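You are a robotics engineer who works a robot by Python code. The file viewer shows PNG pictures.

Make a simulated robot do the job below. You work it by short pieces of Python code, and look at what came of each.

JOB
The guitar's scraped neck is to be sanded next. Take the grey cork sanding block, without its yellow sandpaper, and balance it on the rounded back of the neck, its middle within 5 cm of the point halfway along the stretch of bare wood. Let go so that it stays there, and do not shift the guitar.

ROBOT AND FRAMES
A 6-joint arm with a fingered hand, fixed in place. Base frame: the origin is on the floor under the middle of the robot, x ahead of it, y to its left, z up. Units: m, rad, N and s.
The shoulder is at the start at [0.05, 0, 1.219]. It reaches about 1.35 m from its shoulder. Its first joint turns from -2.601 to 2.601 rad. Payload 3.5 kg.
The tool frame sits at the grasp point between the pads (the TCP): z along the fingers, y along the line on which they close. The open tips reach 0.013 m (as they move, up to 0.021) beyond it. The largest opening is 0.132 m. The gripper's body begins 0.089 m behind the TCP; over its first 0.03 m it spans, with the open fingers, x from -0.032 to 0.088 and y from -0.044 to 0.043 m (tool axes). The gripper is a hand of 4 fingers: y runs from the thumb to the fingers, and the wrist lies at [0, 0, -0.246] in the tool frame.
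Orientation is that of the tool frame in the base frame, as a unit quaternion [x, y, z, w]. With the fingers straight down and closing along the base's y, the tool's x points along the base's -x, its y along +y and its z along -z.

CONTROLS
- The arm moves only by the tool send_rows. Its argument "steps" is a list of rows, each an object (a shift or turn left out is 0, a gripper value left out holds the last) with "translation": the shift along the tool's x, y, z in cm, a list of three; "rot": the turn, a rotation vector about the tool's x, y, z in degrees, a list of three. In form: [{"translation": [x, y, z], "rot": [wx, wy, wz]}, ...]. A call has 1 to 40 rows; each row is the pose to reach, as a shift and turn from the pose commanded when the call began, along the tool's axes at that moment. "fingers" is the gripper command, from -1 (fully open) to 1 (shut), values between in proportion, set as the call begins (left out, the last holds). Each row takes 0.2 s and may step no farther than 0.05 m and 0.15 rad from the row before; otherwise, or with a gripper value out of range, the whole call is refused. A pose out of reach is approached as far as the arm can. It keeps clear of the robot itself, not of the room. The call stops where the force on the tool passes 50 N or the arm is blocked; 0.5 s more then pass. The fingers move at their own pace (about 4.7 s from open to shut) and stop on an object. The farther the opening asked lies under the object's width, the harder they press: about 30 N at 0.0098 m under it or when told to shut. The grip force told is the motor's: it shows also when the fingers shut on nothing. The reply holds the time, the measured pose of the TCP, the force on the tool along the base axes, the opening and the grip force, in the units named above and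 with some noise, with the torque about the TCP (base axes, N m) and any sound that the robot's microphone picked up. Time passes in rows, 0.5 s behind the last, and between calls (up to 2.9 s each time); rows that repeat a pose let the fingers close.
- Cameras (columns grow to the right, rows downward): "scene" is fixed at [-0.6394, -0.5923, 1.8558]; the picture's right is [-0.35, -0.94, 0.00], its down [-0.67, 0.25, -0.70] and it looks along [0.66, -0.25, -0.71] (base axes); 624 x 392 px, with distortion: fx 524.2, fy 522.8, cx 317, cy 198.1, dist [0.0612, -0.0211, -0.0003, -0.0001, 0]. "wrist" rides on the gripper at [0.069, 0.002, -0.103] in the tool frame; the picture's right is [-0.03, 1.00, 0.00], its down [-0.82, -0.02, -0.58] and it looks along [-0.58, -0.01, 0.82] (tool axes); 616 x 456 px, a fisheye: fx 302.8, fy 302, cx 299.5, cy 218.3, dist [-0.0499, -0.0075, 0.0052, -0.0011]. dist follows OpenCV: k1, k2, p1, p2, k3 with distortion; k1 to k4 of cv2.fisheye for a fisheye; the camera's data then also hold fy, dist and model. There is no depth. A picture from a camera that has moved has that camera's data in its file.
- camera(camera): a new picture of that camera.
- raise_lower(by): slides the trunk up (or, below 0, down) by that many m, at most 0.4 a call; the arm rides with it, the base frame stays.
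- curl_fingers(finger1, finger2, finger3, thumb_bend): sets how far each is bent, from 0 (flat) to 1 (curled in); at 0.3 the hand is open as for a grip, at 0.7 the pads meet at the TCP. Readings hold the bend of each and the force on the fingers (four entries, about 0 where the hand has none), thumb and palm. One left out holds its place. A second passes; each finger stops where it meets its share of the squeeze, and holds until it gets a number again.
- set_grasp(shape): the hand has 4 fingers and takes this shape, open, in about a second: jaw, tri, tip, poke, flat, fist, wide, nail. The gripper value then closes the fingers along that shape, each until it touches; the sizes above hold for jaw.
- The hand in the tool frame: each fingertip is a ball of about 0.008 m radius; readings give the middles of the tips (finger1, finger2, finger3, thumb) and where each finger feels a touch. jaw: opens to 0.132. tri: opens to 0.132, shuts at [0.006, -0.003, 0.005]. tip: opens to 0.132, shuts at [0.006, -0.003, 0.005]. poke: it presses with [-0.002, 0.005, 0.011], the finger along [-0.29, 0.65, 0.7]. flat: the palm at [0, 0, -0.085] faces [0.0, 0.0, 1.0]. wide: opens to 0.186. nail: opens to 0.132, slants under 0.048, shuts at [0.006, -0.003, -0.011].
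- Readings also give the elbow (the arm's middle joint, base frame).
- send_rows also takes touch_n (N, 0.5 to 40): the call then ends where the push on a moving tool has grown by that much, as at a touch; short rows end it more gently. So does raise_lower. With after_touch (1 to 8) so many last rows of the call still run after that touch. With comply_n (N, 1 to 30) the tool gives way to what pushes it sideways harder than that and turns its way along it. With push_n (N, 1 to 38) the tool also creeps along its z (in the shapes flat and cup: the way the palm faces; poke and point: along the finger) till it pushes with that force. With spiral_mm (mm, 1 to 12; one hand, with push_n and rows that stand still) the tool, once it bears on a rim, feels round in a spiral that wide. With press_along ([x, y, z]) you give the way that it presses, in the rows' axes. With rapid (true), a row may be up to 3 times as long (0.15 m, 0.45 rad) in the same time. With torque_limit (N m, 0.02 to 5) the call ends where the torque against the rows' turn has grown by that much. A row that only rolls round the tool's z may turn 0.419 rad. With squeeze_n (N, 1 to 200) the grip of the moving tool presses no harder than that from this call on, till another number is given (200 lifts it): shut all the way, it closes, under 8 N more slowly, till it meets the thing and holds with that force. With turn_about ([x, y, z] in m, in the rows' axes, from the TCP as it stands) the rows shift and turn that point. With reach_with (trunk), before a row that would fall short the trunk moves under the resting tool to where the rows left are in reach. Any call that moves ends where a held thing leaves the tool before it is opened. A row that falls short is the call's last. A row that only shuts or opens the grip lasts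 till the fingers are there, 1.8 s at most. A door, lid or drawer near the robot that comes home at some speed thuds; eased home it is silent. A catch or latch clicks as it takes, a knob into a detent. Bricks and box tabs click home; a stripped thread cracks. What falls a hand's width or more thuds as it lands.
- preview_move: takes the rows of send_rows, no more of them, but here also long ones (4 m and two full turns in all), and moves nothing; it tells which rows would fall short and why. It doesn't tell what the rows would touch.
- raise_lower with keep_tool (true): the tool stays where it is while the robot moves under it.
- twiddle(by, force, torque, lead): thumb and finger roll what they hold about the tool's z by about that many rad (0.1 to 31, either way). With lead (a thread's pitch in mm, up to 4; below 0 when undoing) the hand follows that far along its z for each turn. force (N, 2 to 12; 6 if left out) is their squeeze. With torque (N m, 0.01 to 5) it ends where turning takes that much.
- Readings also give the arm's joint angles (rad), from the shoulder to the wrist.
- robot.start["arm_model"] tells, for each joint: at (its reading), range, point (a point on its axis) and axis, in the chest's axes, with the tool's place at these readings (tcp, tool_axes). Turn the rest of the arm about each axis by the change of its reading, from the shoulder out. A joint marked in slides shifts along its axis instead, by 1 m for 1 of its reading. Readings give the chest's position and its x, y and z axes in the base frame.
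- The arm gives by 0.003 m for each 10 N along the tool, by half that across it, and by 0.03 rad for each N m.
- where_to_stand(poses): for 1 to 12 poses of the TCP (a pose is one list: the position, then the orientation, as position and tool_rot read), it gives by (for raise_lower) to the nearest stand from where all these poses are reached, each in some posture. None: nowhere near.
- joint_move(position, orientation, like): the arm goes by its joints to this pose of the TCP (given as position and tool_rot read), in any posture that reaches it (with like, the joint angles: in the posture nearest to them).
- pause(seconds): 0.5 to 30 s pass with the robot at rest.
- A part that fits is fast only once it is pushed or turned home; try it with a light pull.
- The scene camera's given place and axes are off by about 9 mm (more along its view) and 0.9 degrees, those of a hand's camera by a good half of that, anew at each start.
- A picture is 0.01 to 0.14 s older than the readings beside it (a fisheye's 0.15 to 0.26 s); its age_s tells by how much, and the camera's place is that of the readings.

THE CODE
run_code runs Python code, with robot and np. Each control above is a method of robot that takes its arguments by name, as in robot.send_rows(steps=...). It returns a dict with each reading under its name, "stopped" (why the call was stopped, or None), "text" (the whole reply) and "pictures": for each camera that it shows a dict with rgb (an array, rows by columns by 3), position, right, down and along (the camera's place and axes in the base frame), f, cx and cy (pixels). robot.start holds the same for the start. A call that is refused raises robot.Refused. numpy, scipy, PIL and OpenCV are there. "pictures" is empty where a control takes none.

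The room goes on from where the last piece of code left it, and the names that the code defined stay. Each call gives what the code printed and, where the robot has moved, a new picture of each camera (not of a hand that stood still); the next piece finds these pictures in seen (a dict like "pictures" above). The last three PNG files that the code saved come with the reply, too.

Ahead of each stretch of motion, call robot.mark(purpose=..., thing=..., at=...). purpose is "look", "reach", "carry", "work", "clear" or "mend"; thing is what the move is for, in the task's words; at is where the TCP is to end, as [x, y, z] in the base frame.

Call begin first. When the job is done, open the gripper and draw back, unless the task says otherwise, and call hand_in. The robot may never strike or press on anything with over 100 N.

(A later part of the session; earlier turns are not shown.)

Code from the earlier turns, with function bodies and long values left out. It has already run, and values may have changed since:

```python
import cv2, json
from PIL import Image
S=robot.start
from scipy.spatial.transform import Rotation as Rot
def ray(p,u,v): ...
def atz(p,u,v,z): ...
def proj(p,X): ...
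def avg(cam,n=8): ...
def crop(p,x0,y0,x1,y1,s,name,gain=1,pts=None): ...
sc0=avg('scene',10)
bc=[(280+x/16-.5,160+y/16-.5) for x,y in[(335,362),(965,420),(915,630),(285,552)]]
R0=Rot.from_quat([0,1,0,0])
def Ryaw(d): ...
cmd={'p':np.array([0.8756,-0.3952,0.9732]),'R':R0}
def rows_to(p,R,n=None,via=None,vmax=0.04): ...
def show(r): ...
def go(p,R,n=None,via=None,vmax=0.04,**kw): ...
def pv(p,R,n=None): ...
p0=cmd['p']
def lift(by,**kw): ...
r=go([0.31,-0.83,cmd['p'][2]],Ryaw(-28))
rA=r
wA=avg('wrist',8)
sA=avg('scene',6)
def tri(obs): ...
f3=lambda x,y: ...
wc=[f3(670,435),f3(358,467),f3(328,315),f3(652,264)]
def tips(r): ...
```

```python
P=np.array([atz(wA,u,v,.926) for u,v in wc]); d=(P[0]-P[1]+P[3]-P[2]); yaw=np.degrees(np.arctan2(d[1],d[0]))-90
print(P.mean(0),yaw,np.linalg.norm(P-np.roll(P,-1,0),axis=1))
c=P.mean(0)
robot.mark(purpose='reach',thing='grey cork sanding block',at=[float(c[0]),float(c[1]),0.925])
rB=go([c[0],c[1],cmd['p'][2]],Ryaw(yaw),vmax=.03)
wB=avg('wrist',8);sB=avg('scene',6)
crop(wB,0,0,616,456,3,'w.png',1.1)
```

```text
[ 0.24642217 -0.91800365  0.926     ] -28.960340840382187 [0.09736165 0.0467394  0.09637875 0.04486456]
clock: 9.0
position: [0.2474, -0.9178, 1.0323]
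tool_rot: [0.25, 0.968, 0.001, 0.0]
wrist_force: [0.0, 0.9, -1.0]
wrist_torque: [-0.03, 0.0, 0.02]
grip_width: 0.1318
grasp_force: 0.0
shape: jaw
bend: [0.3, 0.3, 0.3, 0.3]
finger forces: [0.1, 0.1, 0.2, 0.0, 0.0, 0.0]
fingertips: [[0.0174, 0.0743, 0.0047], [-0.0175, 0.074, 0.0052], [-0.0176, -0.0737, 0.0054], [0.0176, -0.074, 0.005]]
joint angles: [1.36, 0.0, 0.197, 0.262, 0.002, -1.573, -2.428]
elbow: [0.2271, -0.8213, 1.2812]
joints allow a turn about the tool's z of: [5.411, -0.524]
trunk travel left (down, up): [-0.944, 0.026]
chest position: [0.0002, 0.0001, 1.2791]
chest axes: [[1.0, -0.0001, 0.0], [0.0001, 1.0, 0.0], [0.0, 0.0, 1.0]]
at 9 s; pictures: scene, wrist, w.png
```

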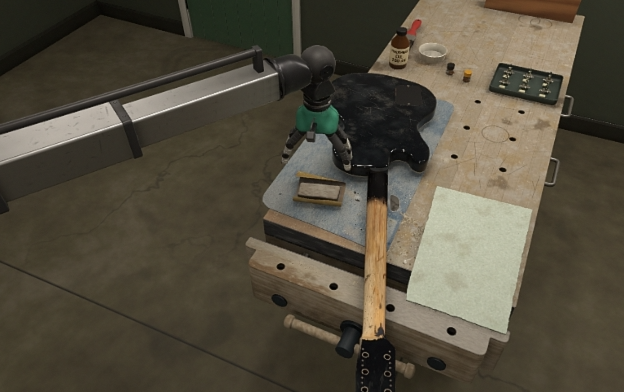

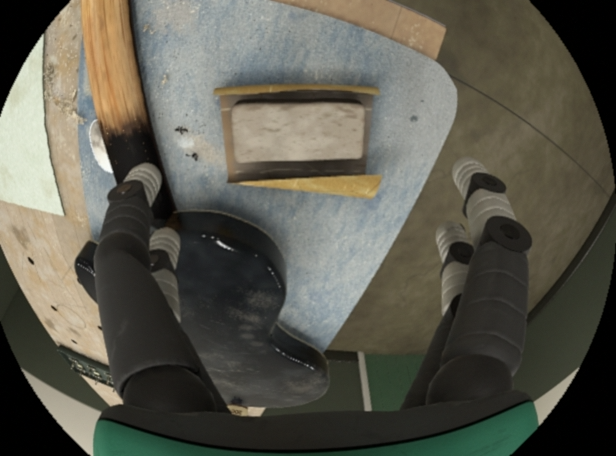

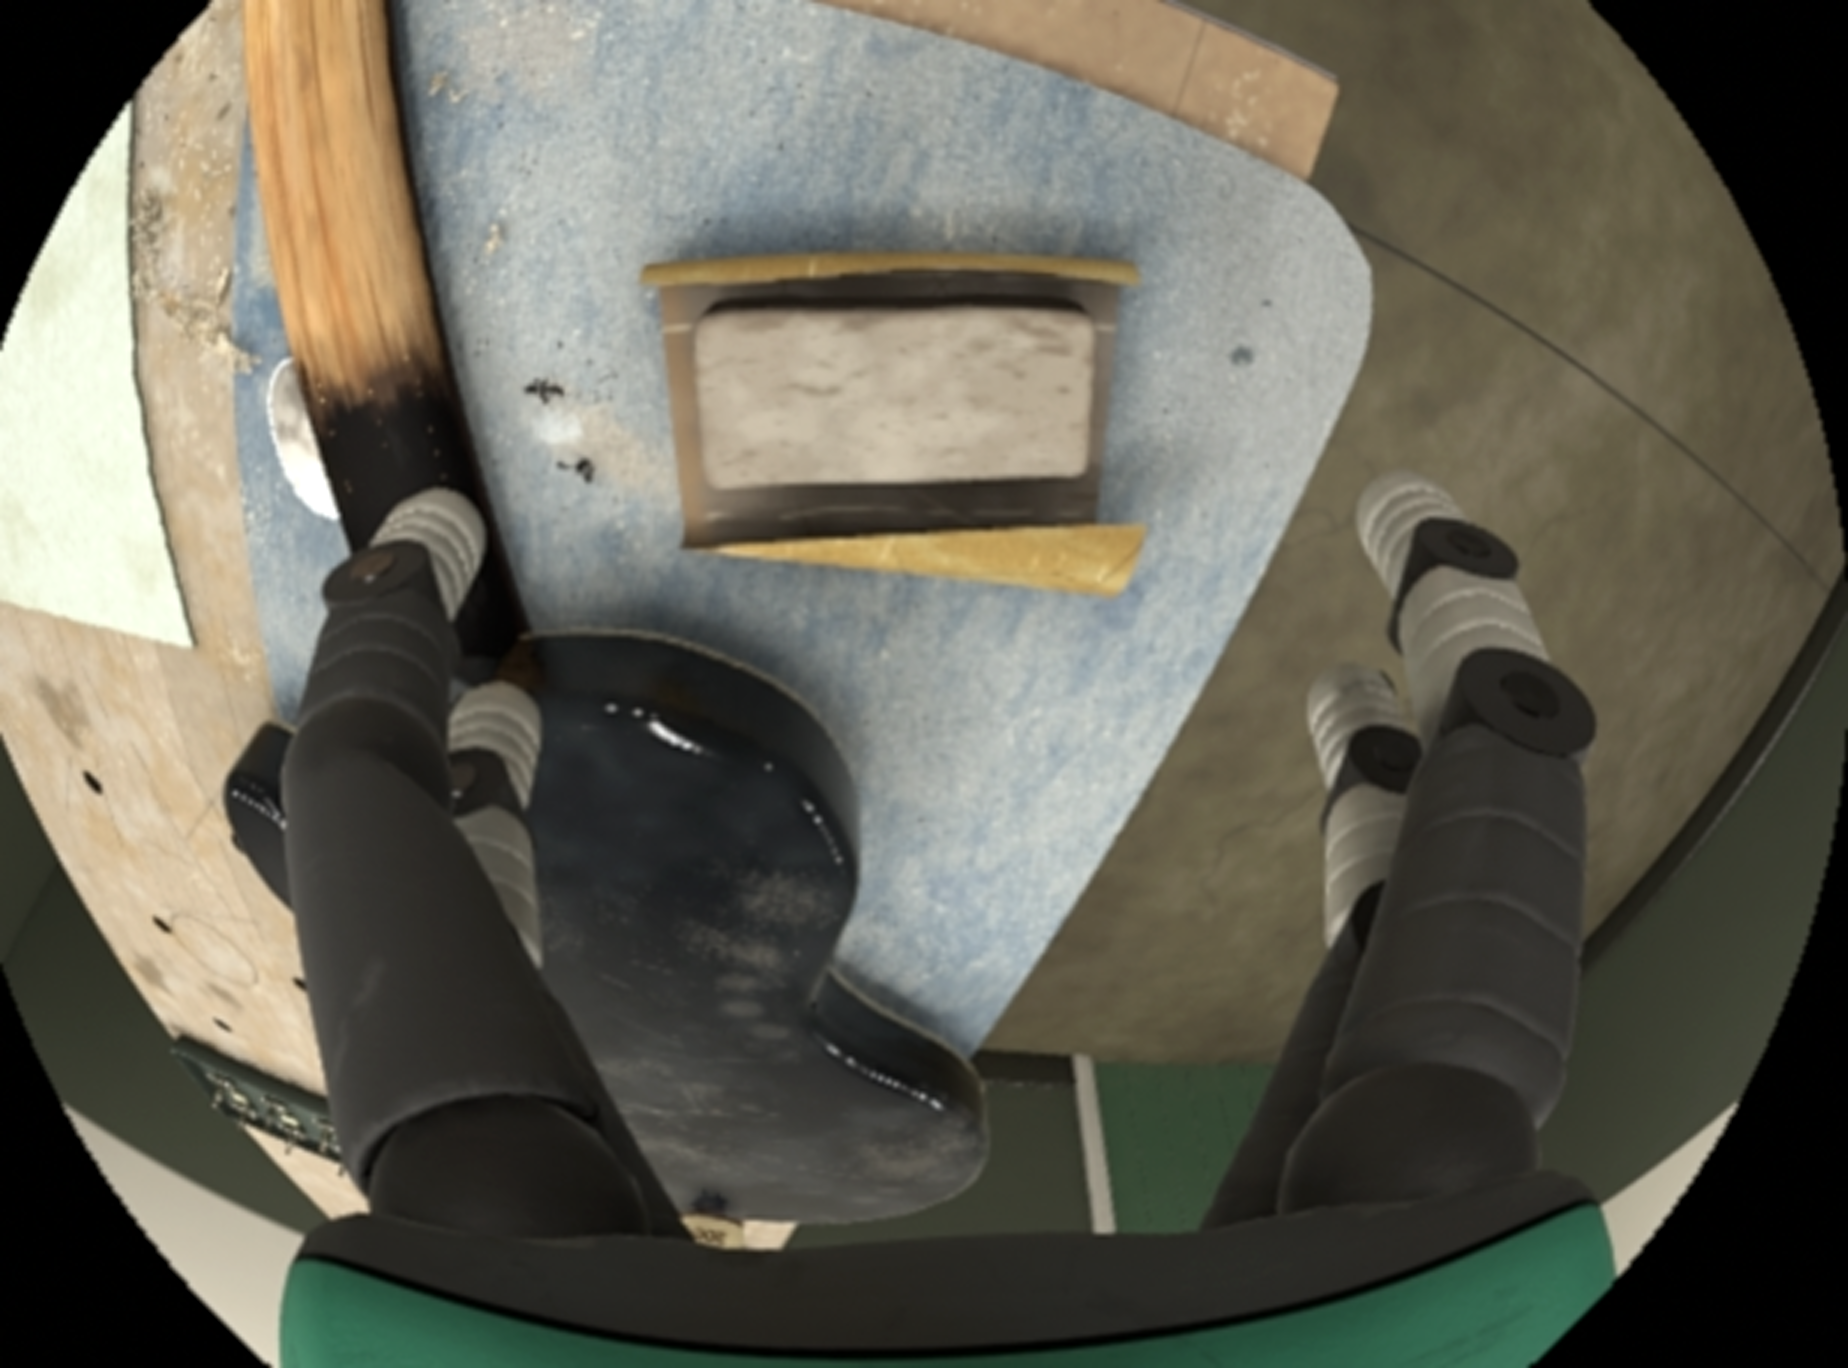

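```python
def ortho(p,c,z,yaw,hw=.08,hh=.06,res=.0004):
    R=Ryaw(yaw);ex=R.apply([0,1,0]);ey=R.apply([-1,0,0])
    a,b=np.meshgrid(np.arange(-hw,hw+1e-9,res),np.arange(-hh,hh+1e-9,res))
    X=np.array([c[0],c[1],z])+a[...,None]*ex+b[...,None]*ey
    uv=proj(p,X.reshape(-1,3)).reshape(*a.shape,2).astype(np.float32)
    return cv2.remap(p['rgb'],uv[...,0],uv[...,1],cv2.INTER_CUBIC)
def hp(im,s=8):
    g=cv2.cvtColor(im,cv2.COLOR_RGB2GRAY).astype(np.float32); return cv2.GaussianBlur(g,(0,0),1)-cv2.GaussianBlur(g,(0,0),s)
def sweep(p,q,uv,zs,hw=.02,hh=.015):
    best=[]
    for z in zs:
        c=atz(p,*uv,z)
        a=hp(ortho(p,c,z,yaw,hw,hh));b=hp(ortho(q,c,z,yaw,hw,hh+.004))
        m=cv2.matchTemplate(b,a,cv2.TM_CCOEFF_NORMED); best.append((round(float(m.max()),3),round(z,4),int(m.argmax())-10))
    return max(best)
zs=np.arange(.88,.96,.0005)
print('block',sweep(wB,wA,(298,131),zs,.035,.014))
for uv in[(186,142),(413,115),(300,60),(165,70),(350,230),(400,170),(200,30)]: print(uv,sweep(wB,wA,uv,zs))
crop(wB,205,70,395,205,8,'w.png',1.2)
im=np.hstack([wB['rgb'][150:280,105:195],wB['rgb'][150:280,425:515]])
pt=proj(wB,tips(rB)); print(pt)
crop(im,0,0,180,130,9,'t.png',1.3,[(u-(105 if u<300 else 335),v-150) for u,v in pt])
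```

```text
block (0.955, np.float64(0.926), -2)
(186, 142) (0.9, np.float64(0.9095), -2)
(413, 115) (0.962, np.float64(0.905), -3)
(300, 60) (0.893, np.float64(0.907), -3)
(165, 70) (0.843, np.float64(0.9095), -2)
(350, 230) (0.92, np.float64(0.9035), -2)
(400, 170) (0.85, np.float64(0.904), -3)
(200, 30) (0.904, np.float64(0.9085), -2)
[[466.99760673 172.51396848]
 [448.91102575 233.40138191]
 [157.85096982 239.43752415]
 [136.91490336 179.12017901]]
at 9 s; pictures: w.png, t.png
```

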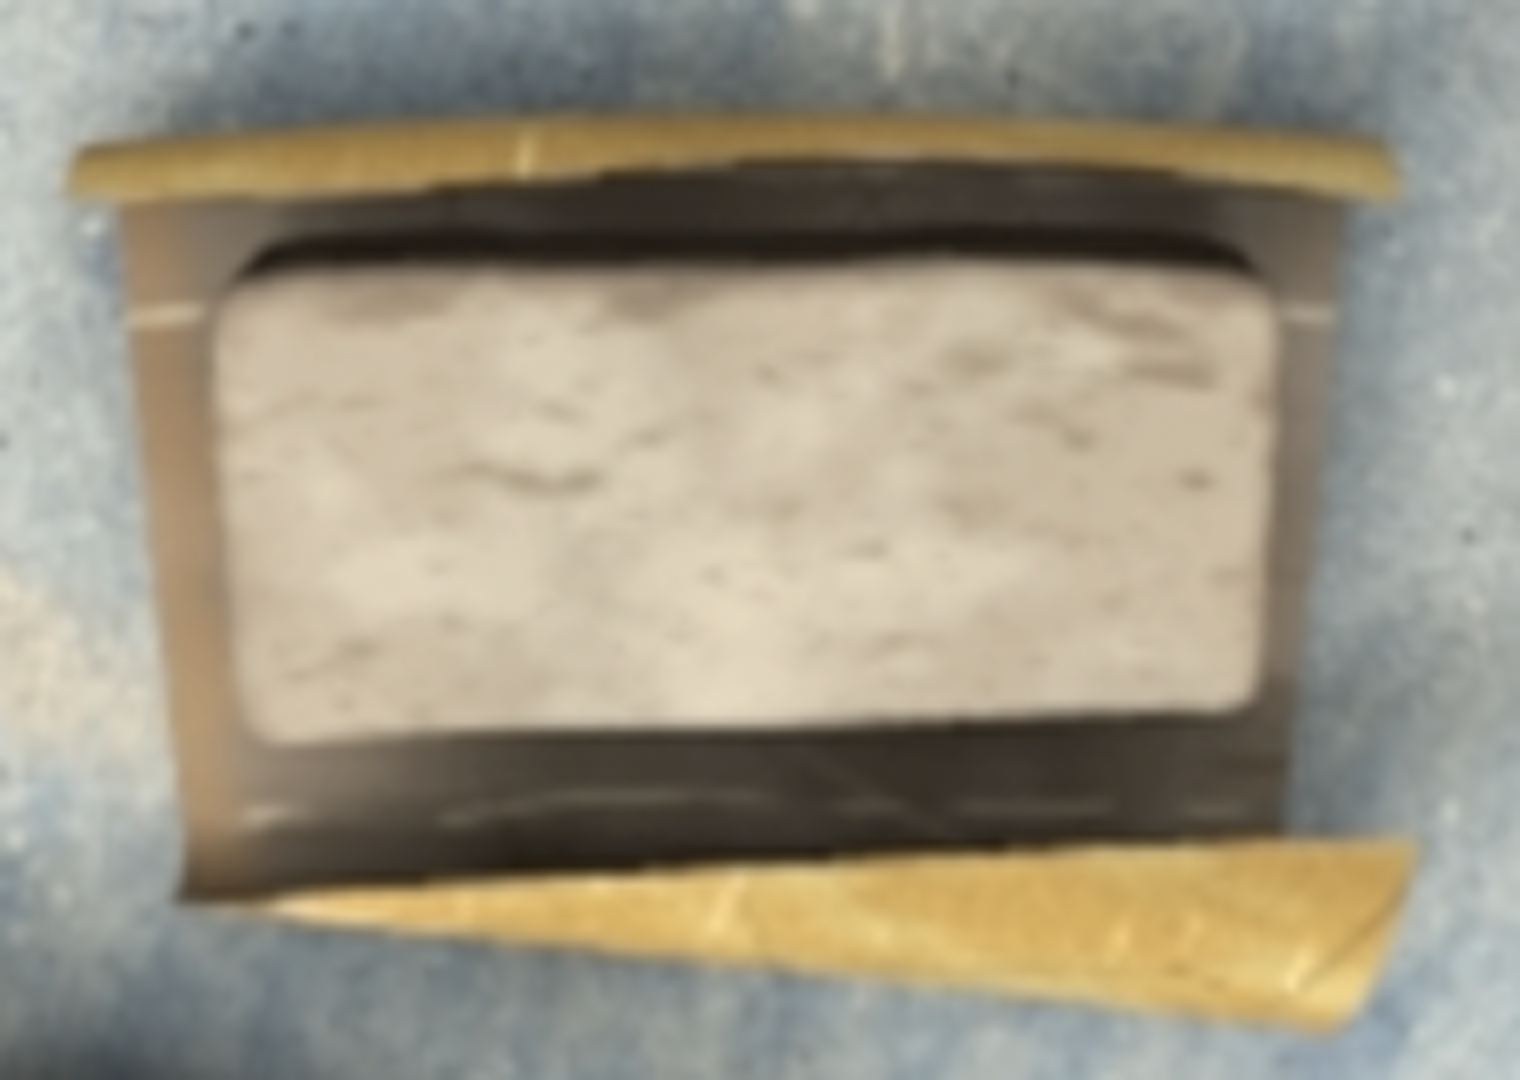

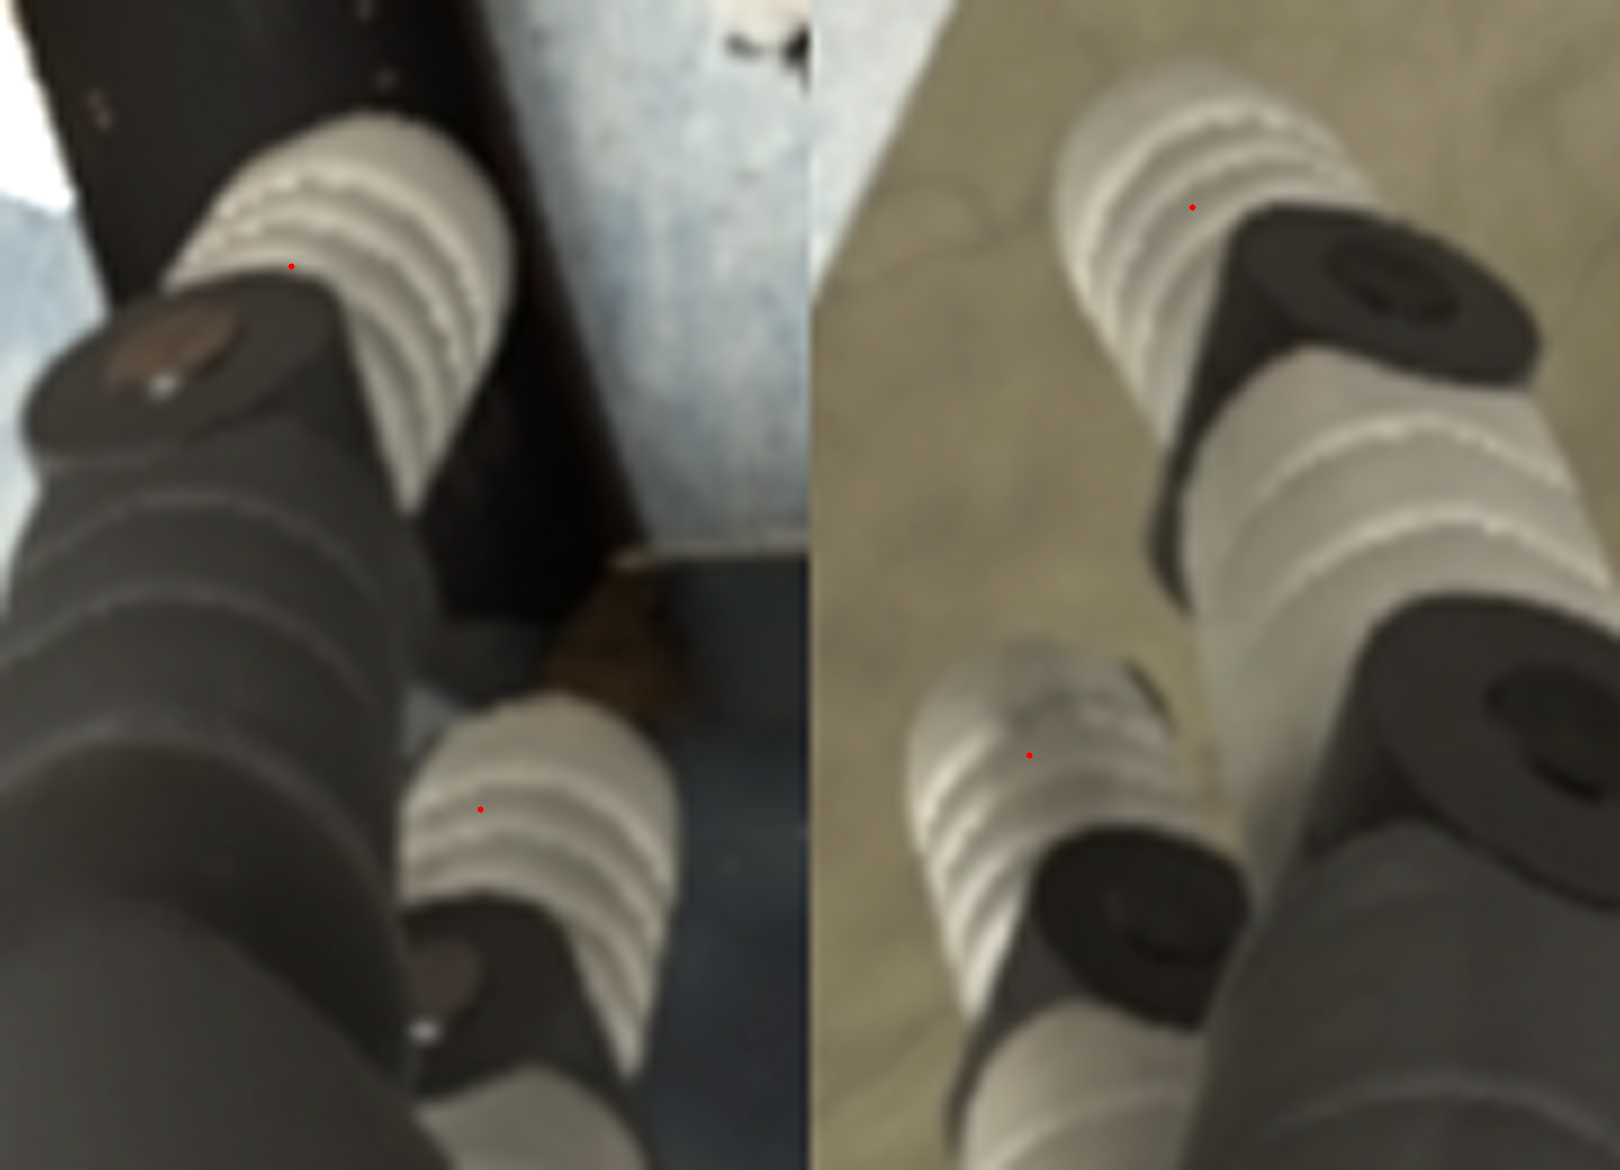

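```python
def camR(p): 
    M=np.stack([p['right'],p['down'],p['along']],1); U,_,V=np.linalg.svd(M); return Rot.from_matrix(U@V)
for r_,w in((S,S['pictures']['wrist']),(rA,wA),(rB,wB)):
    R=Rot.from_quat(r_['tool_rot']); print(R.inv().apply(w['position']-np.array(r_['position'])).round(4),(R.inv()*camR(w)).as_rotvec().round(4))
for i in range(3):
    r=robot.camera(camera='wrist'); w=r['pictures']['wrist']; print(r.keys(),w['position'],w['along'])
print(rB['pictures'].keys(), rB['pictures'].get('wrist',{}).get('position'))
Image.fromarray(ortho(wB,cmd['p'],.926,yaw,.075,.055,.0001)).save('o.png')
```

```text
[ 7.050e-02 -1.000e-04 -1.012e-01] [-0.4757 -0.489   1.5408]
[ 0.0695  0.0006 -0.1018] [-0.4768 -0.4889  1.5418]
[ 0.0704  0.0006 -0.1032] [-0.4781 -0.489   1.5413]
dict_keys(['stopped', 'text', 'taken', 'pictures']) [ 0.186  -0.8834  1.1355] [ 0.4986 -0.2901 -0.8168]
dict_keys(['stopped', 'text', 'taken', 'pictures']) [ 0.186  -0.8834  1.1355] [ 0.4986 -0.2901 -0.8168]
dict_keys(['stopped', 'text', 'taken', 'pictures']) [ 0.186  -0.8834  1.1355] [ 0.4986 -0.2901 -0.8168]
dict_keys([]) None
at 9 s; pictures: o.png
```

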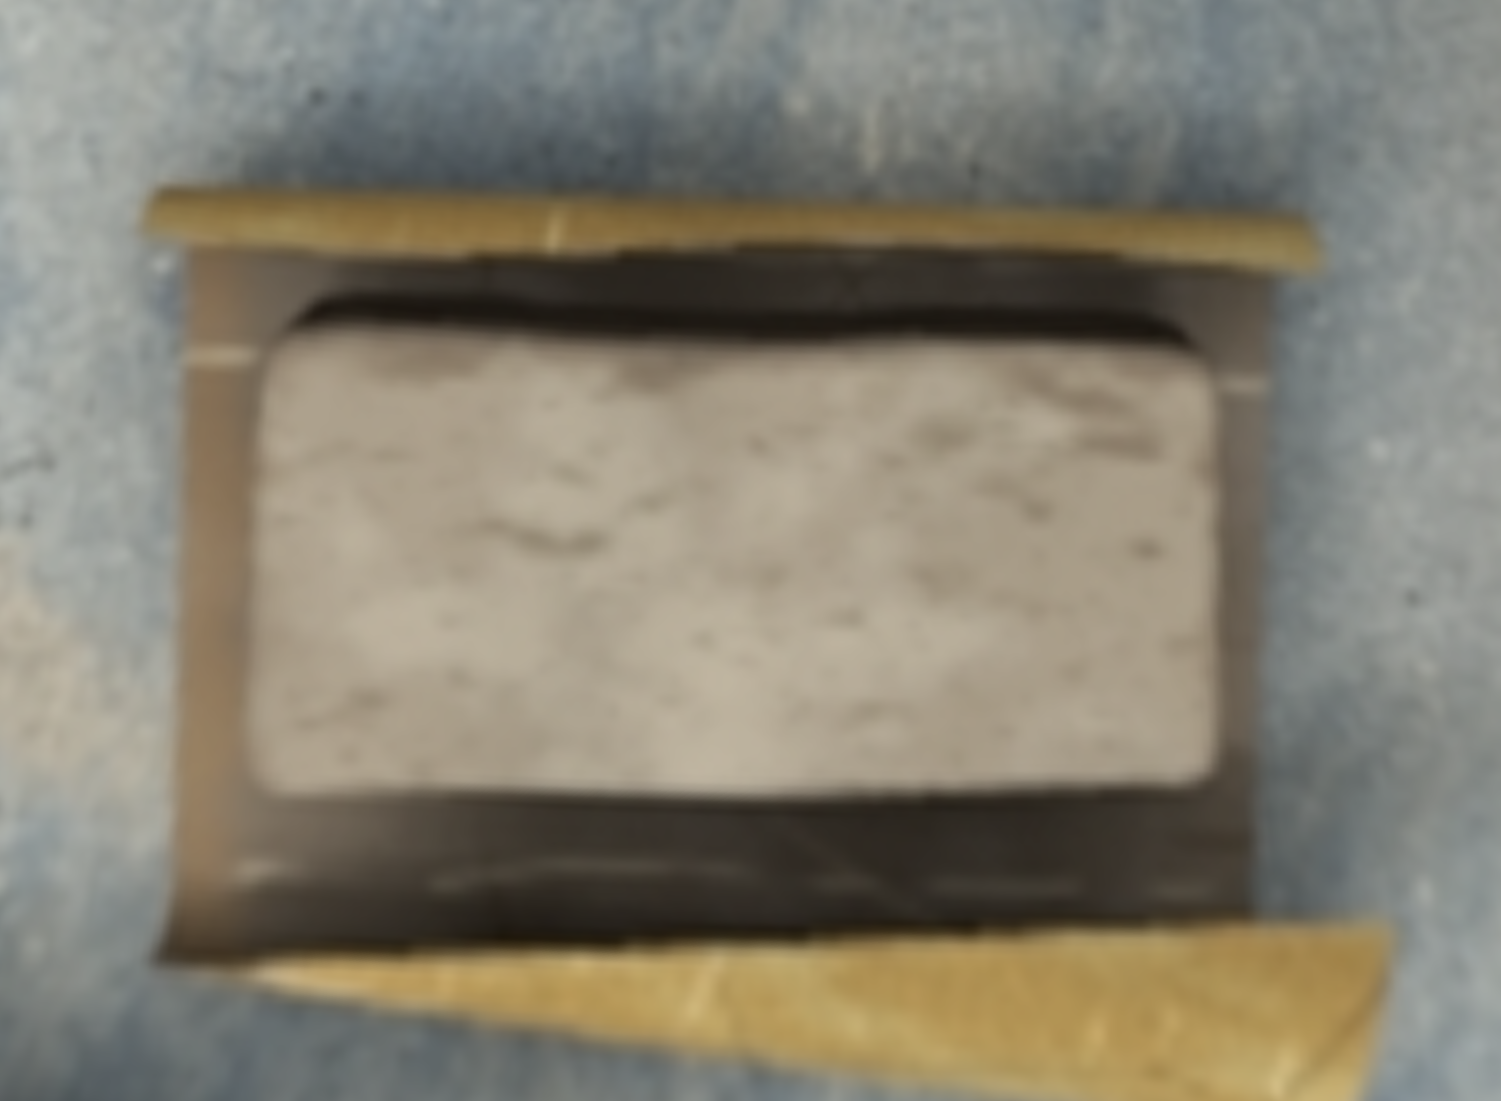

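```python
from scipy.optimize import least_squares
from scipy.ndimage import map_coordinates, gaussian_filter1d
def rays(p,uv):
    K=np.array([[p['f'],0,p['cx']],[0,p['fy'],p['cy']],[0,0,1.]]);pt=np.array(uv,float).reshape(-1,1,2)
    n=(cv2.fisheye.undistortPoints if p['model']=='fisheye' else cv2.undistortPoints)(pt,K,np.array(p['dist'],float))[:,0]
    d=n[:,:1]*np.array(p['right'])+n[:,1:]*np.array(p['down'])+np.array(p['along'])
    return d/np.linalg.norm(d,axis=1,keepdims=True)
def corr(p,x):
    R=camR(p);q=dict(p);q['position']=p['position']+R.apply(x[:3]);M=(R*Rot.from_rotvec(x[3:6])).as_matrix()
    q['right'],q['down'],q['along']=M.T;return q
def edge_arc(im,c,r,a0,a1):
    out=[]
    for a in np.radians(np.linspace(a0,a1,14)):
        t=np.arange(r-3.5,r+3.5,.1);u=c[0]+t*np.cos(a);v=c[1]-t*np.sin(a)
        g=np.stack([map_coordinates(im[...,k].astype(float),[v,u],order=3) for k in range(3)])
        e=np.linalg.norm(gaussian_filter1d(g,4,axis=1,order=1,mode='nearest'),axis=0);i=e.argmax();out.append((u[i],v[i]))
    return np.array(out)
cs=[(335+1205/9-.5,150+210/9-.5),(335+1042/9-.5,150+770/9-.5),(105+545/9-.5,150+827/9-.5),(105+363/9-.5,150+263/9-.5)]
arcs=[edge_arc(wB['rgb'],cs[0],16.6,50,200),edge_arc(wB['rgb'],cs[1],15,70,190),edge_arc(wB['rgb'],cs[2],15,-10,140),edge_arc(wB['rgb'],cs[3],16.6,-20,130)]
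def match(p,q,uvs,z,hw=.012):
    out=[]
    R=Ryaw(yaw);ex=R.apply([0,1,0]);ey=R.apply([-1,0,0]);res=.0004
    for uv in uvs:
        c=atz(p,*uv,z)
        a=hp(ortho(p,c,z,yaw,hw,hw));b=hp(ortho(q,c,z,yaw,hw+.006,hw+.006))
        m=cv2.matchTemplate(b,a,cv2.TM_CCOEFF_NORMED);j,i=np.unravel_index(m.argmax(),m.shape)
        if m.max()<.75 or min(i,j)==0 or max(i,j)>=m.shape[0]-1: continue
        di=.5*(m[j,i-1]-m[j,i+1])/(m[j,i-1]-2*m[j,i]+m[j,i+1]);dj=.5*(m[j-1,i]-m[j+1,i])/(m[j-1,i]-2*m[j,i]+m[j+1,i])
        X=c+(i+di-15)*res*ex+(j+dj-15)*res*ey
        out.append([*uv,*proj(q,X)[0]])
    return np.array(out)
uvs=[(u,v) for u in range(160,380,22) for v in(30,45,60) if v>(u-230)*.3+10]+[(u,v) for u in(175,192) for v in range(80,190,18)]+[(u,v) for u in(402,420) for v in range(80,160,18)]+[(400,175),(390,200),(370,220),(345,220),(320,220),(345,250),(320,250),(320,280),(340,275),(315,305)]
mAB=match(wB,wA,uvs,.9065);print(len(uvs),len(mAB))
pB=cmd['p'].copy();RB=cmd['R']
print(RB.inv().apply(wB['position']-pB),Ryaw(-28).inv().apply(wA['position']-[.31,-.83,1.0332]),R0.inv().apply(S['pictures']['wrist']['position']-[0.8756,-0.3952,0.9732]))
tB=pB+RB.apply(rB['fingertips'])
def res(x):
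    b=corr(wB,x);a=corr(corr(wA,x),x[8:14]);out=[]
    for t,arc in zip(tB,arcs):
        out.append((np.linalg.norm(np.cross(t-b['position'],rays(b,arc)),axis=1)-x[7])/.0004)
    d=rays(b,mAB[:,:2]);X=b['position']+d*((x[6]-b['position'][2])/d[:,2:])
    out.append((proj(a,X)-mAB[:,2:]).ravel()/.3)
    out+= [x[:3]/.004,x[3:6]/.008,[(x[7]-.008)/.0005],x[8:11]/.0004,x[11:14]/.001]
    return np.concatenate(out)
x0=np.zeros(14);x0[6]=.906;x0[7]=.008
f=least_squares(res,x0,loss='soft_l1',x_scale=.001);X1=f.x;print(X1.round(4),np.abs(f.fun[:56]).mean(),np.abs(f.fun[56:]).mean())
print(np.sqrt(np.diag(np.linalg.inv(f.jac.T@f.jac))).round(4))
b=corr(wB,X1);a=corr(corr(wA,X1),X1[8:14])
print('block',sweep(b,a,(298,131),zs,.035,.014))
f8=lambda x,y,x0,y0:(x0+x/8-.5,y0+y/8-.5)
for n,pb,pa in[('flap far R',(1418,845),(1242,840)),('flap near R',(1400,198),(1148,185)),('flap near L',(70,195),(88,340)),('crease',(1335,317),(1195,318))]:
    print(n,tri([(b,*f8(*pb,205,70)),(a,*f8(*pa,85,55))]))
crop(im,0,0,180,130,9,'t.png',1.3,[(u-(105 if u<300 else 335),v-150) for u,v in np.vstack(arcs+[proj(b,tB)])])
Image.fromarray(ortho(b,cmd['p'],.927,yaw,.075,.055,.0001)).save('o.png')
```

```text
60 51
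[ 0.06962191  0.00101998 -0.1023    ] [ 6.96999442e-02  8.81799344e-05 -1.02100000e-01] [ 0.0707  0.0002 -0.1015]
[-5.20e-03 -2.20e-03 -3.90e-03 -6.90e-03  1.16e-02 -1.00e-03  9.08e-01
  8.30e-03 -0.00e+00  5.00e-04  0.00e+00 -8.00e-04 -6.00e-04  2.90e-03] 1.1164905731596941 0.42926987838842573
[0.0004 0.0004 0.0004 0.0023 0.0024 0.0017 0.0012 0.0002 0.0004 0.0004
 0.0003 0.001  0.0011 0.0007]
block (0.953, np.float64(0.928), 0)
flap far R (array([ 0.30182396, -0.88070447,  0.93686261]), [0.0003, 0.0003])
flap near R (array([ 0.24553268, -0.85553411,  0.9288591 ]), [0.0001, 0.0001])
flap near L (array([ 0.18575408, -0.95704662,  0.92805762]), [0.0001, 0.0001])
crease (array([ 0.25980278, -0.86407066,  0.90996272]), [0.0001, 0.0001])
at 9 s; pictures: t.png, o.png
```

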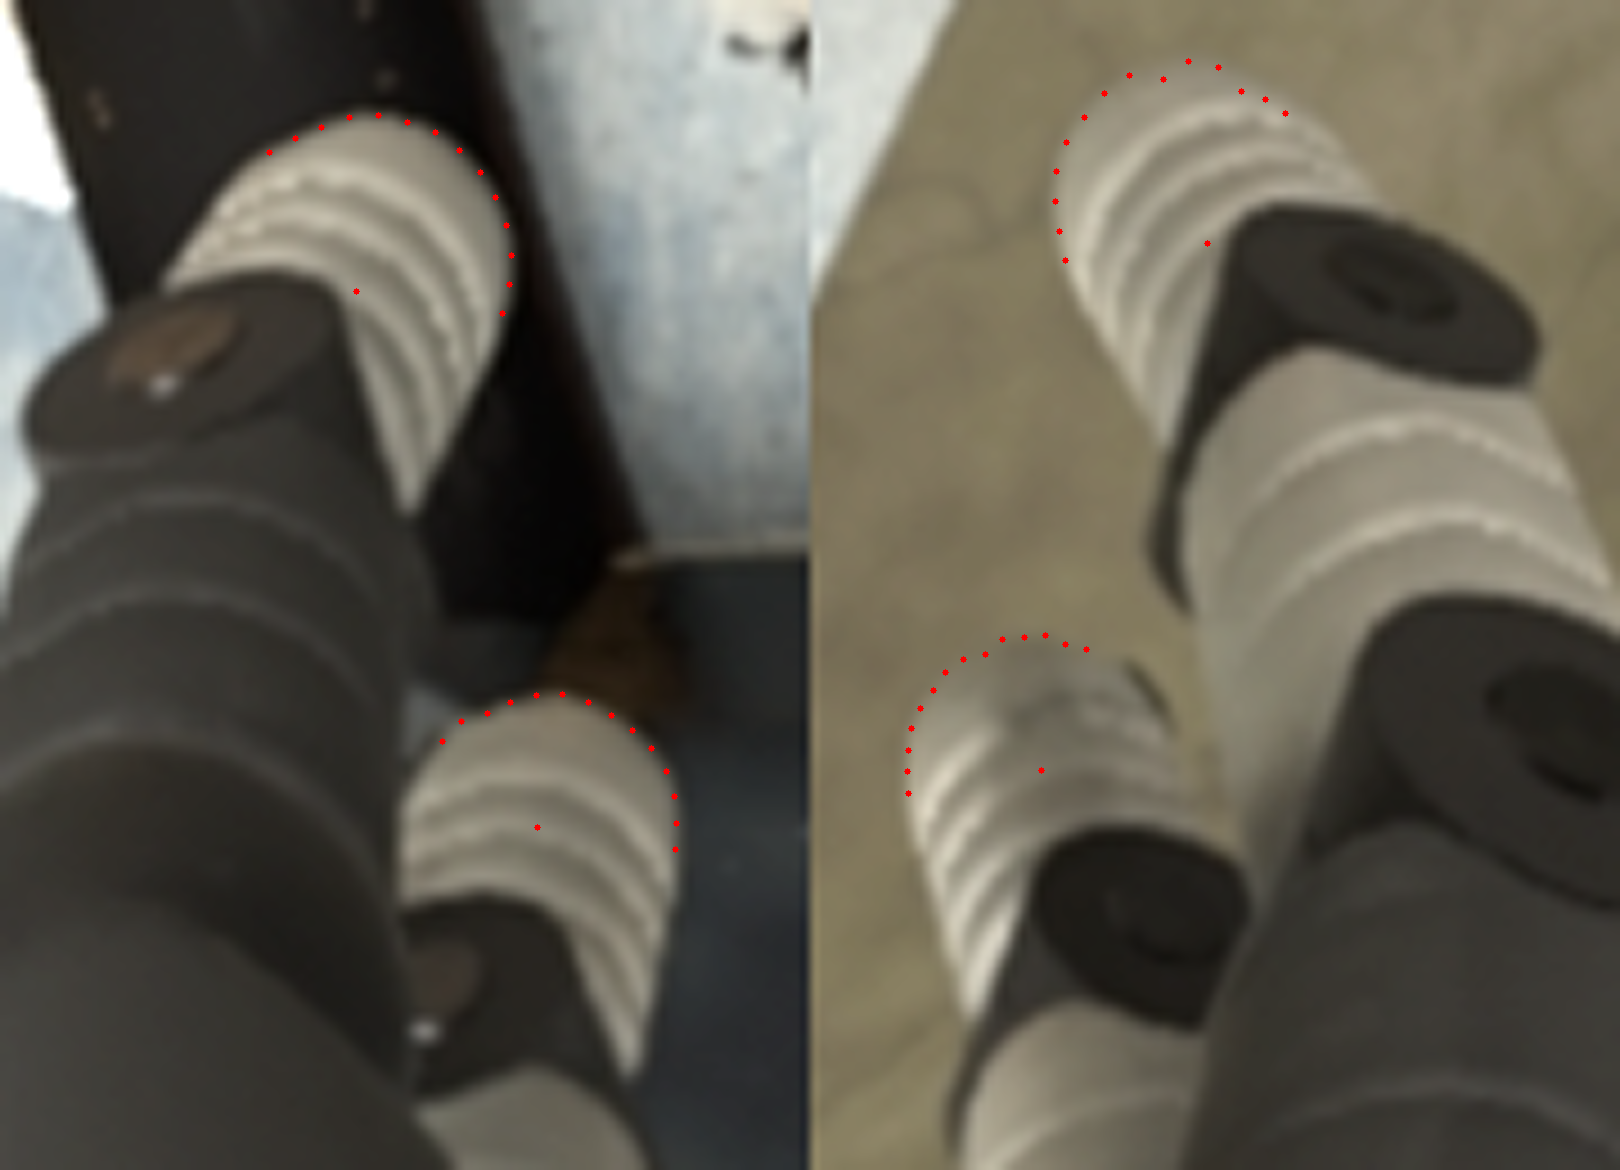

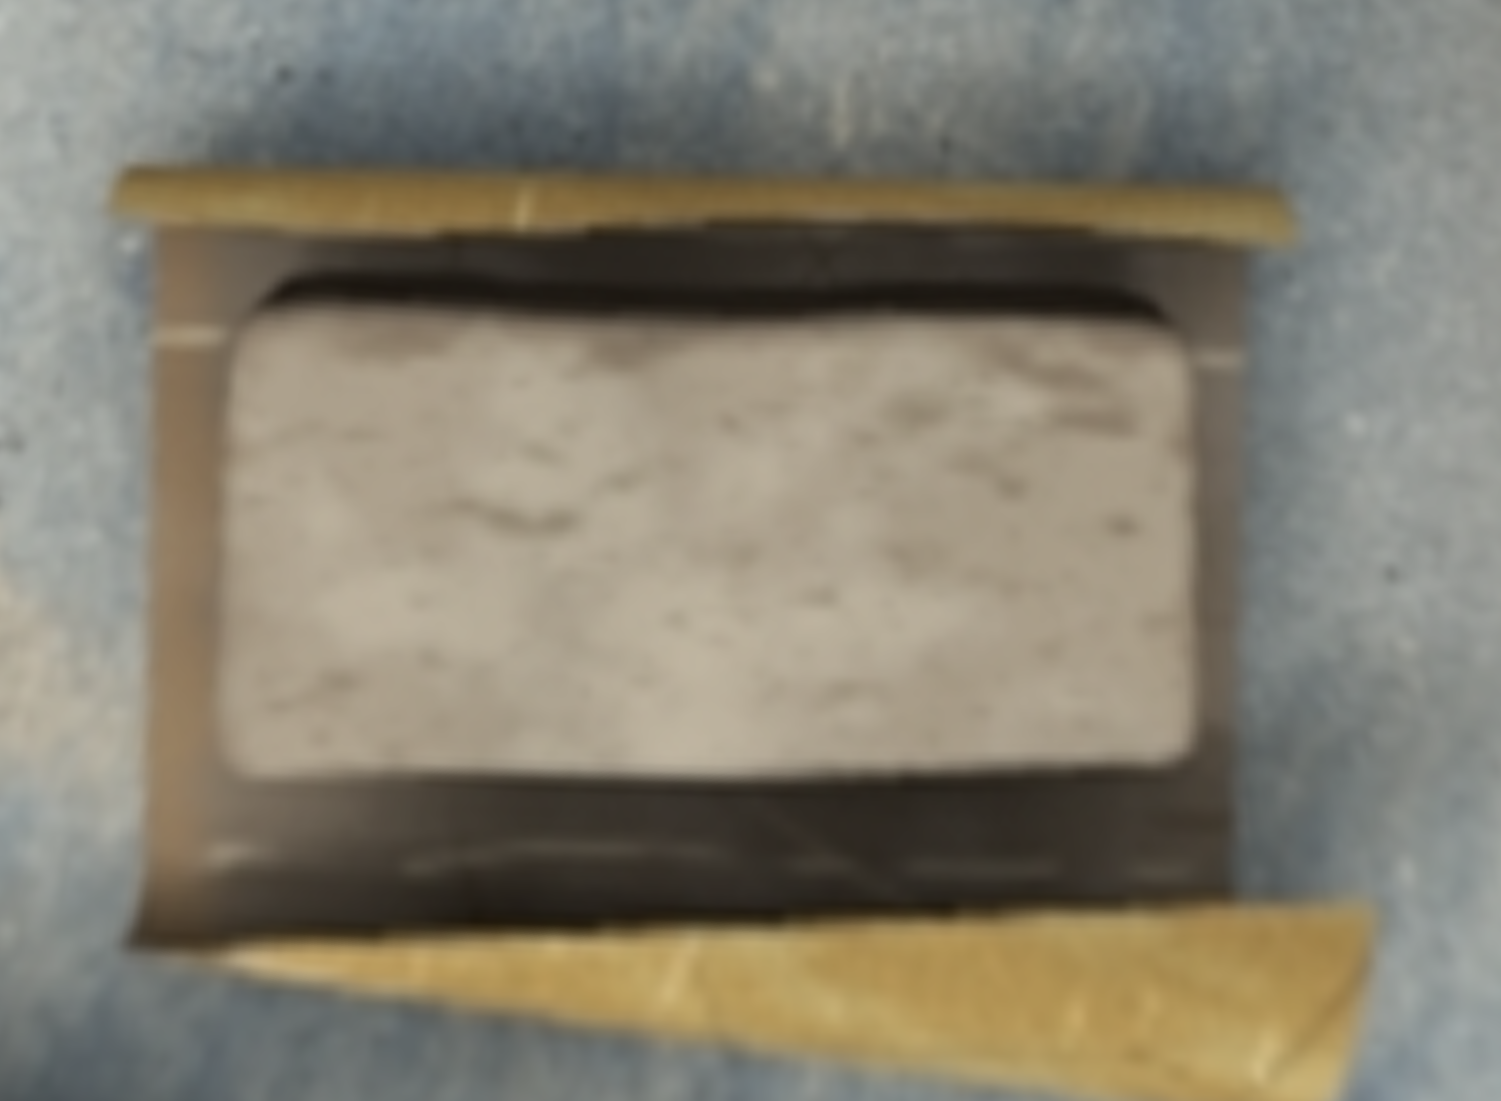

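```python
cb=cmd['p']+cmd['R'].apply([0.0008,-0.0042,0])
robot.mark(purpose='reach',thing='grey cork sanding block',at=[float(cb[0]),float(cb[1]),0.931])
r=go(cb,Ryaw(yaw-0.3),n=3,fingers=-0.75)
rC=lift(-0.075);pC=cmd['p'].copy();RC=cmd['R']
wC=avg('wrist',8)
c_=corr(wC,X1)
Image.fromarray(ortho(c_,cmd['p'],.928,yaw-.3,.075,.055,.0001)).save('o.png')
```

```text
clock: 10.1
position: [0.2429, -0.922, 1.0332]
tool_rot: [0.254, 0.967, 0.001, -0.001]
wrist_force: [0.3, -0.9, -1.1]
wrist_torque: [-0.01, -0.02, 0.03]
grip_width: 0.1107
grasp_force: 0.0
shape: jaw
bend: [0.44, 0.44, 0.44, 0.36]
finger forces: [0.0, 0.1, 0.0, 0.0, 0.0, 0.0]
fingertips: [[0.0185, 0.0505, 0.0094], [-0.0177, 0.0507, 0.0097], [-0.0177, -0.0501, 0.0087], [0.0183, -0.0561, 0.0084]]
joint angles: [1.365, 0.0, 0.199, 0.264, 0.0, -1.573, -2.423]
elbow: [0.2231, -0.8258, 1.2809]
joints allow a turn about the tool's z of: [5.411, -0.524]
trunk travel left (down, up): [-0.944, 0.026]
chest position: [0.0002, 0.0001, 1.2791]
chest axes: [[1.0, 0.0, 0.0], [0.0, 1.0, 0.0], [0.0, 0.0, 1.0]]
clock: 11.4
position: [0.2445, -0.9222, 0.9571]
tool_rot: [0.254, 0.967, 0.001, -0.001]
wrist_force: [-0.3, 0.5, 0.6]
wrist_torque: [0.0, 0.0, -0.04]
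grip_width: 0.1119
grasp_force: 0.1
shape: jaw
bend: [0.35, 0.35, 0.35, 0.36]
finger forces: [0.1, 0.1, 0.1, 0.1, 0.0, 0.0]
fingertips: [[0.0179, 0.0653, 0.0052], [-0.018, 0.0649, 0.0054], [-0.0175, -0.0643, 0.0048], [0.0178, -0.0647, 0.0049]]
joint angles: [1.363, 0.0, 0.199, 0.264, 0.0, -1.573, -2.423]
elbow: [0.2237, -0.8242, 1.2038]
trunk travel left (down, up): [-0.869, 0.101]
chest position: [0.0001, 0.0001, 1.203]
chest axes: [[1.0, 0.0, 0.0], [0.0, 1.0, -0.0001], [0.0, 0.0001, 1.0]]
at 11 s; pictures: scene, wrist, o.png
```

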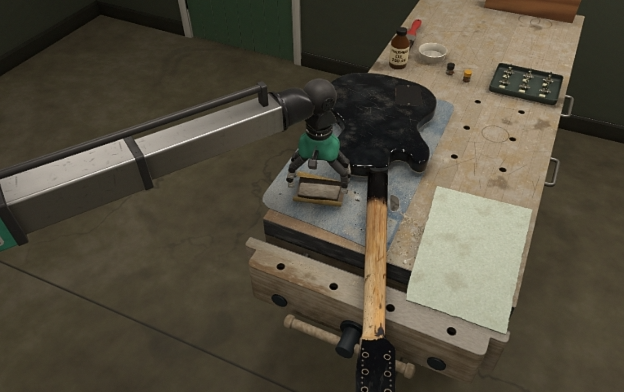

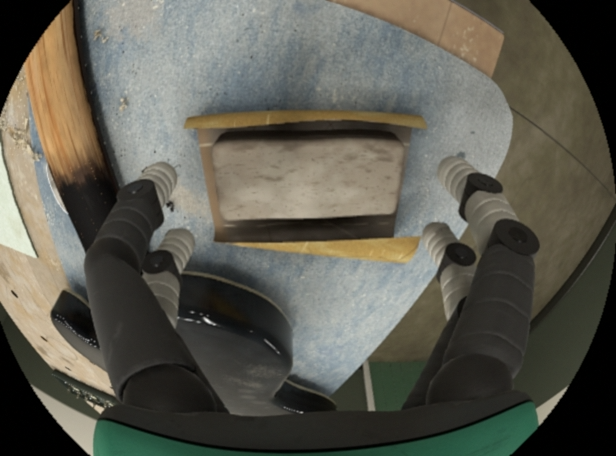

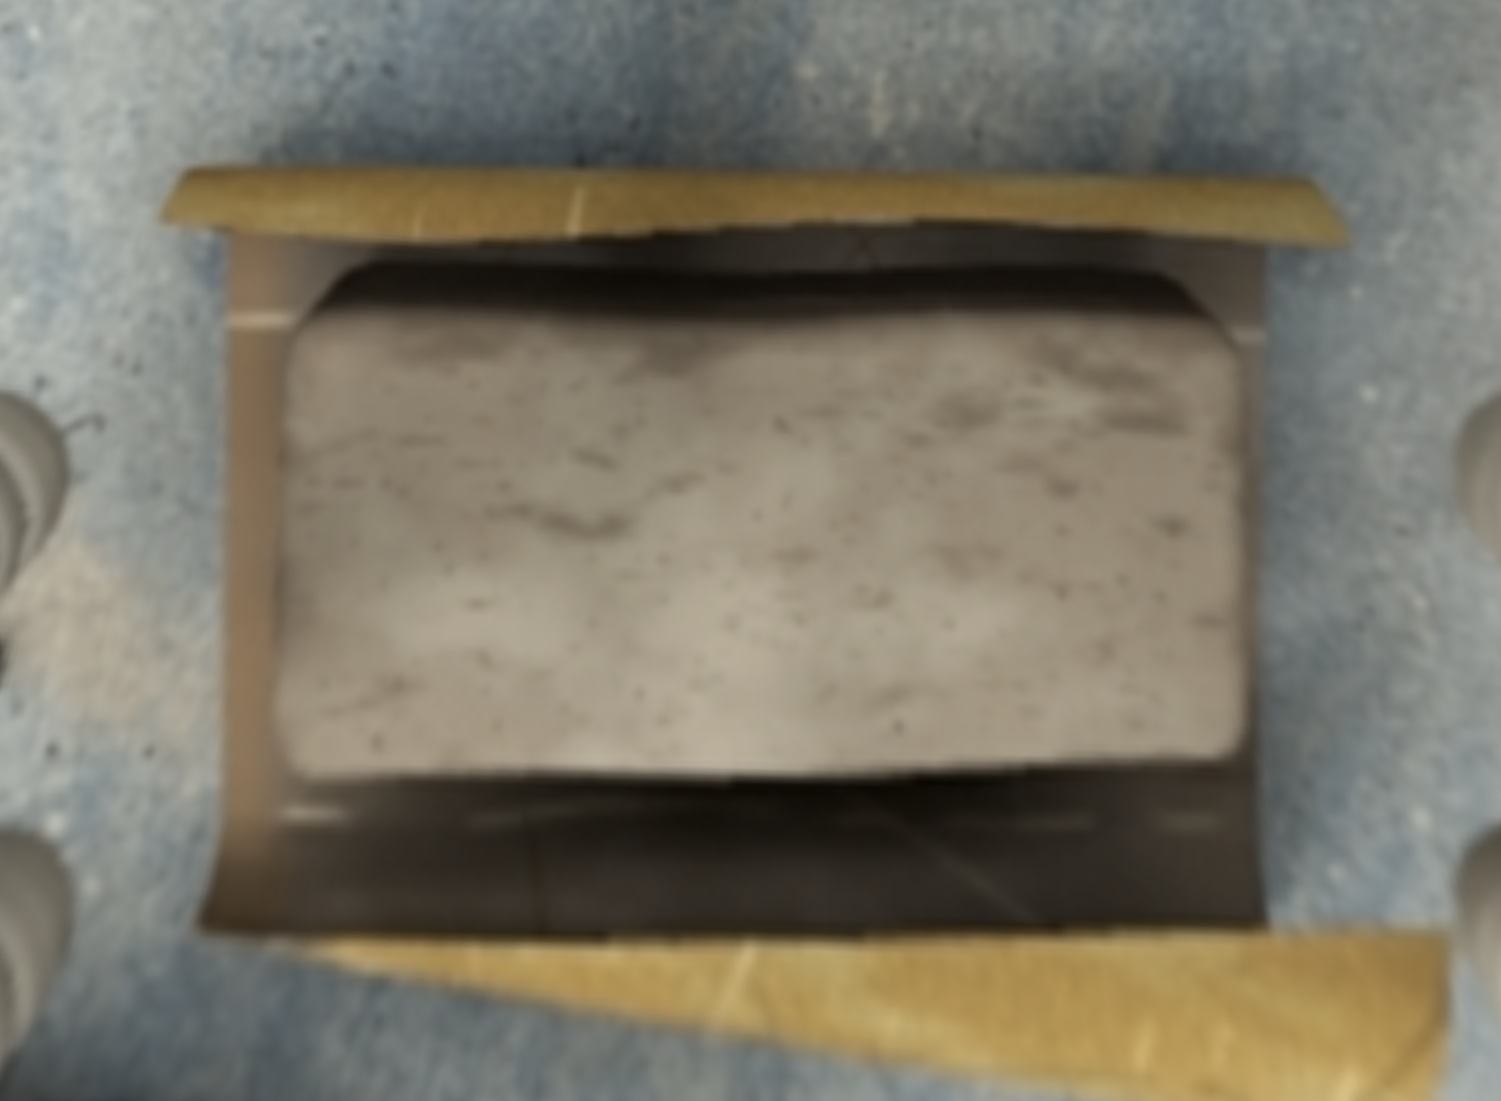

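```python
uvs=[(u,v) for u in range(110,440,25) for v in(30,55,80) if v>(u-300)*.45+15]+[(u,v) for u in(130,155) for v in range(100,150,18)]+[(u,v) for u in(455,480) for v in range(100,140,18)]+[(u,v) for u in(320,345,370) for v in(290,315,340)]
mCB=match(corr(wC,X1),corr(wB,X1),uvs,.908);print(len(uvs),len(mCB))
print(RC.inv().apply(wC['position']-pC))
def res(x):
    b=corr(wB,x);a=corr(corr(wA,x),x[8:14]);c=corr(corr(wC,x),x[14:20]);out=[]
    for t,arc in zip(tB,arcs):
        out.append((np.linalg.norm(np.cross(t-b['position'],rays(b,arc)),axis=1)-x[7])/.001)
    d=rays(b,mAB[:,:2]);X=b['position']+d*((x[6]-b['position'][2])/d[:,2:])
    out.append((proj(a,X)-mAB[:,2:]).ravel()/.3)
    d=rays(c,mCB[:,:2]);X=c['position']+d*((x[6]-c['position'][2])/d[:,2:])
    out.append((proj(b,X)-mCB[:,2:]).ravel()/.3)
    out+= [x[:3]/.004,x[3:6]/.008,[(x[7]-.008)/.0005],x[8:11]/.0007,x[11:14]/.0015,x[14:17]/.0007,x[17:20]/.0015]
    return np.concatenate(out)
f=least_squares(res,np.r_[X1,np.zeros(6)],loss='soft_l1',x_scale=.001);X2=f.x;print(X2.round(4))
b=corr(wB,X2);a=corr(corr(wA,X2),X2[8:14]);c_=corr(corr(wC,X2),X2[14:20])
print('block',sweep(b,a,(298,131),zs,.035,.014),sweep(c_,a,(308,178),zs,.035,.014))
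for u in(240,308,376): print(sweep(c_,a,(u,178),zs,.012,.014))
print(tri([(b,*f8(1335,317,205,70)),(a,*f8(1195,318,85,55))]))
# neck surface
for uv in[(112,30),(112,60),(116,90),(122,120),(126,133)]:
    s=sweep(b,c_,uv,np.arange(.92,1.0,.0005),.012,.012);print(uv,s,atz(b,*uv,s[1]).round(4))
crop(wC,170,95,450,275,6,'w.png',1.8)
```

```text
56 53
[ 0.06959453  0.00169047 -0.102     ]
[-5.200e-03 -2.200e-03 -4.100e-03 -8.300e-03  1.140e-02  2.000e-04
  9.083e-01  8.200e-03 -1.000e-04  8.000e-04  0.000e+00 -5.000e-04
 -4.000e-04  2.900e-03 -8.000e-04  3.000e-04  2.000e-04  7.000e-04
 -2.000e-03  1.600e-03]
block (0.955, np.float64(0.928), 0) (0.882, np.float64(0.928), 0)
(0.855, np.float64(0.9275), 0)
(0.728, np.float64(0.928), 0)
(0.914, np.float64(0.928), 0)
(array([ 0.2600419 , -0.86411052,  0.91024277]), [0.0001, 0.0001])
(112, 30) (0.453, np.float64(0.9295), 10) [ 0.0877 -0.9923  0.9295]
(112, 60) (0.925, np.float64(0.937), 0) [ 0.1112 -1.0027  0.937 ]
(116, 90) (0.853, np.float64(0.9365), -1) [ 0.1328 -1.0152  0.9365]
(122, 120) (0.767, np.float64(0.937), 1) [ 0.1554 -1.0268  0.937 ]
(126, 133) (0.834, np.float64(0.938), 0) [ 0.166  -1.0305  0.938 ]
at 11 s; pictures: w.png
```

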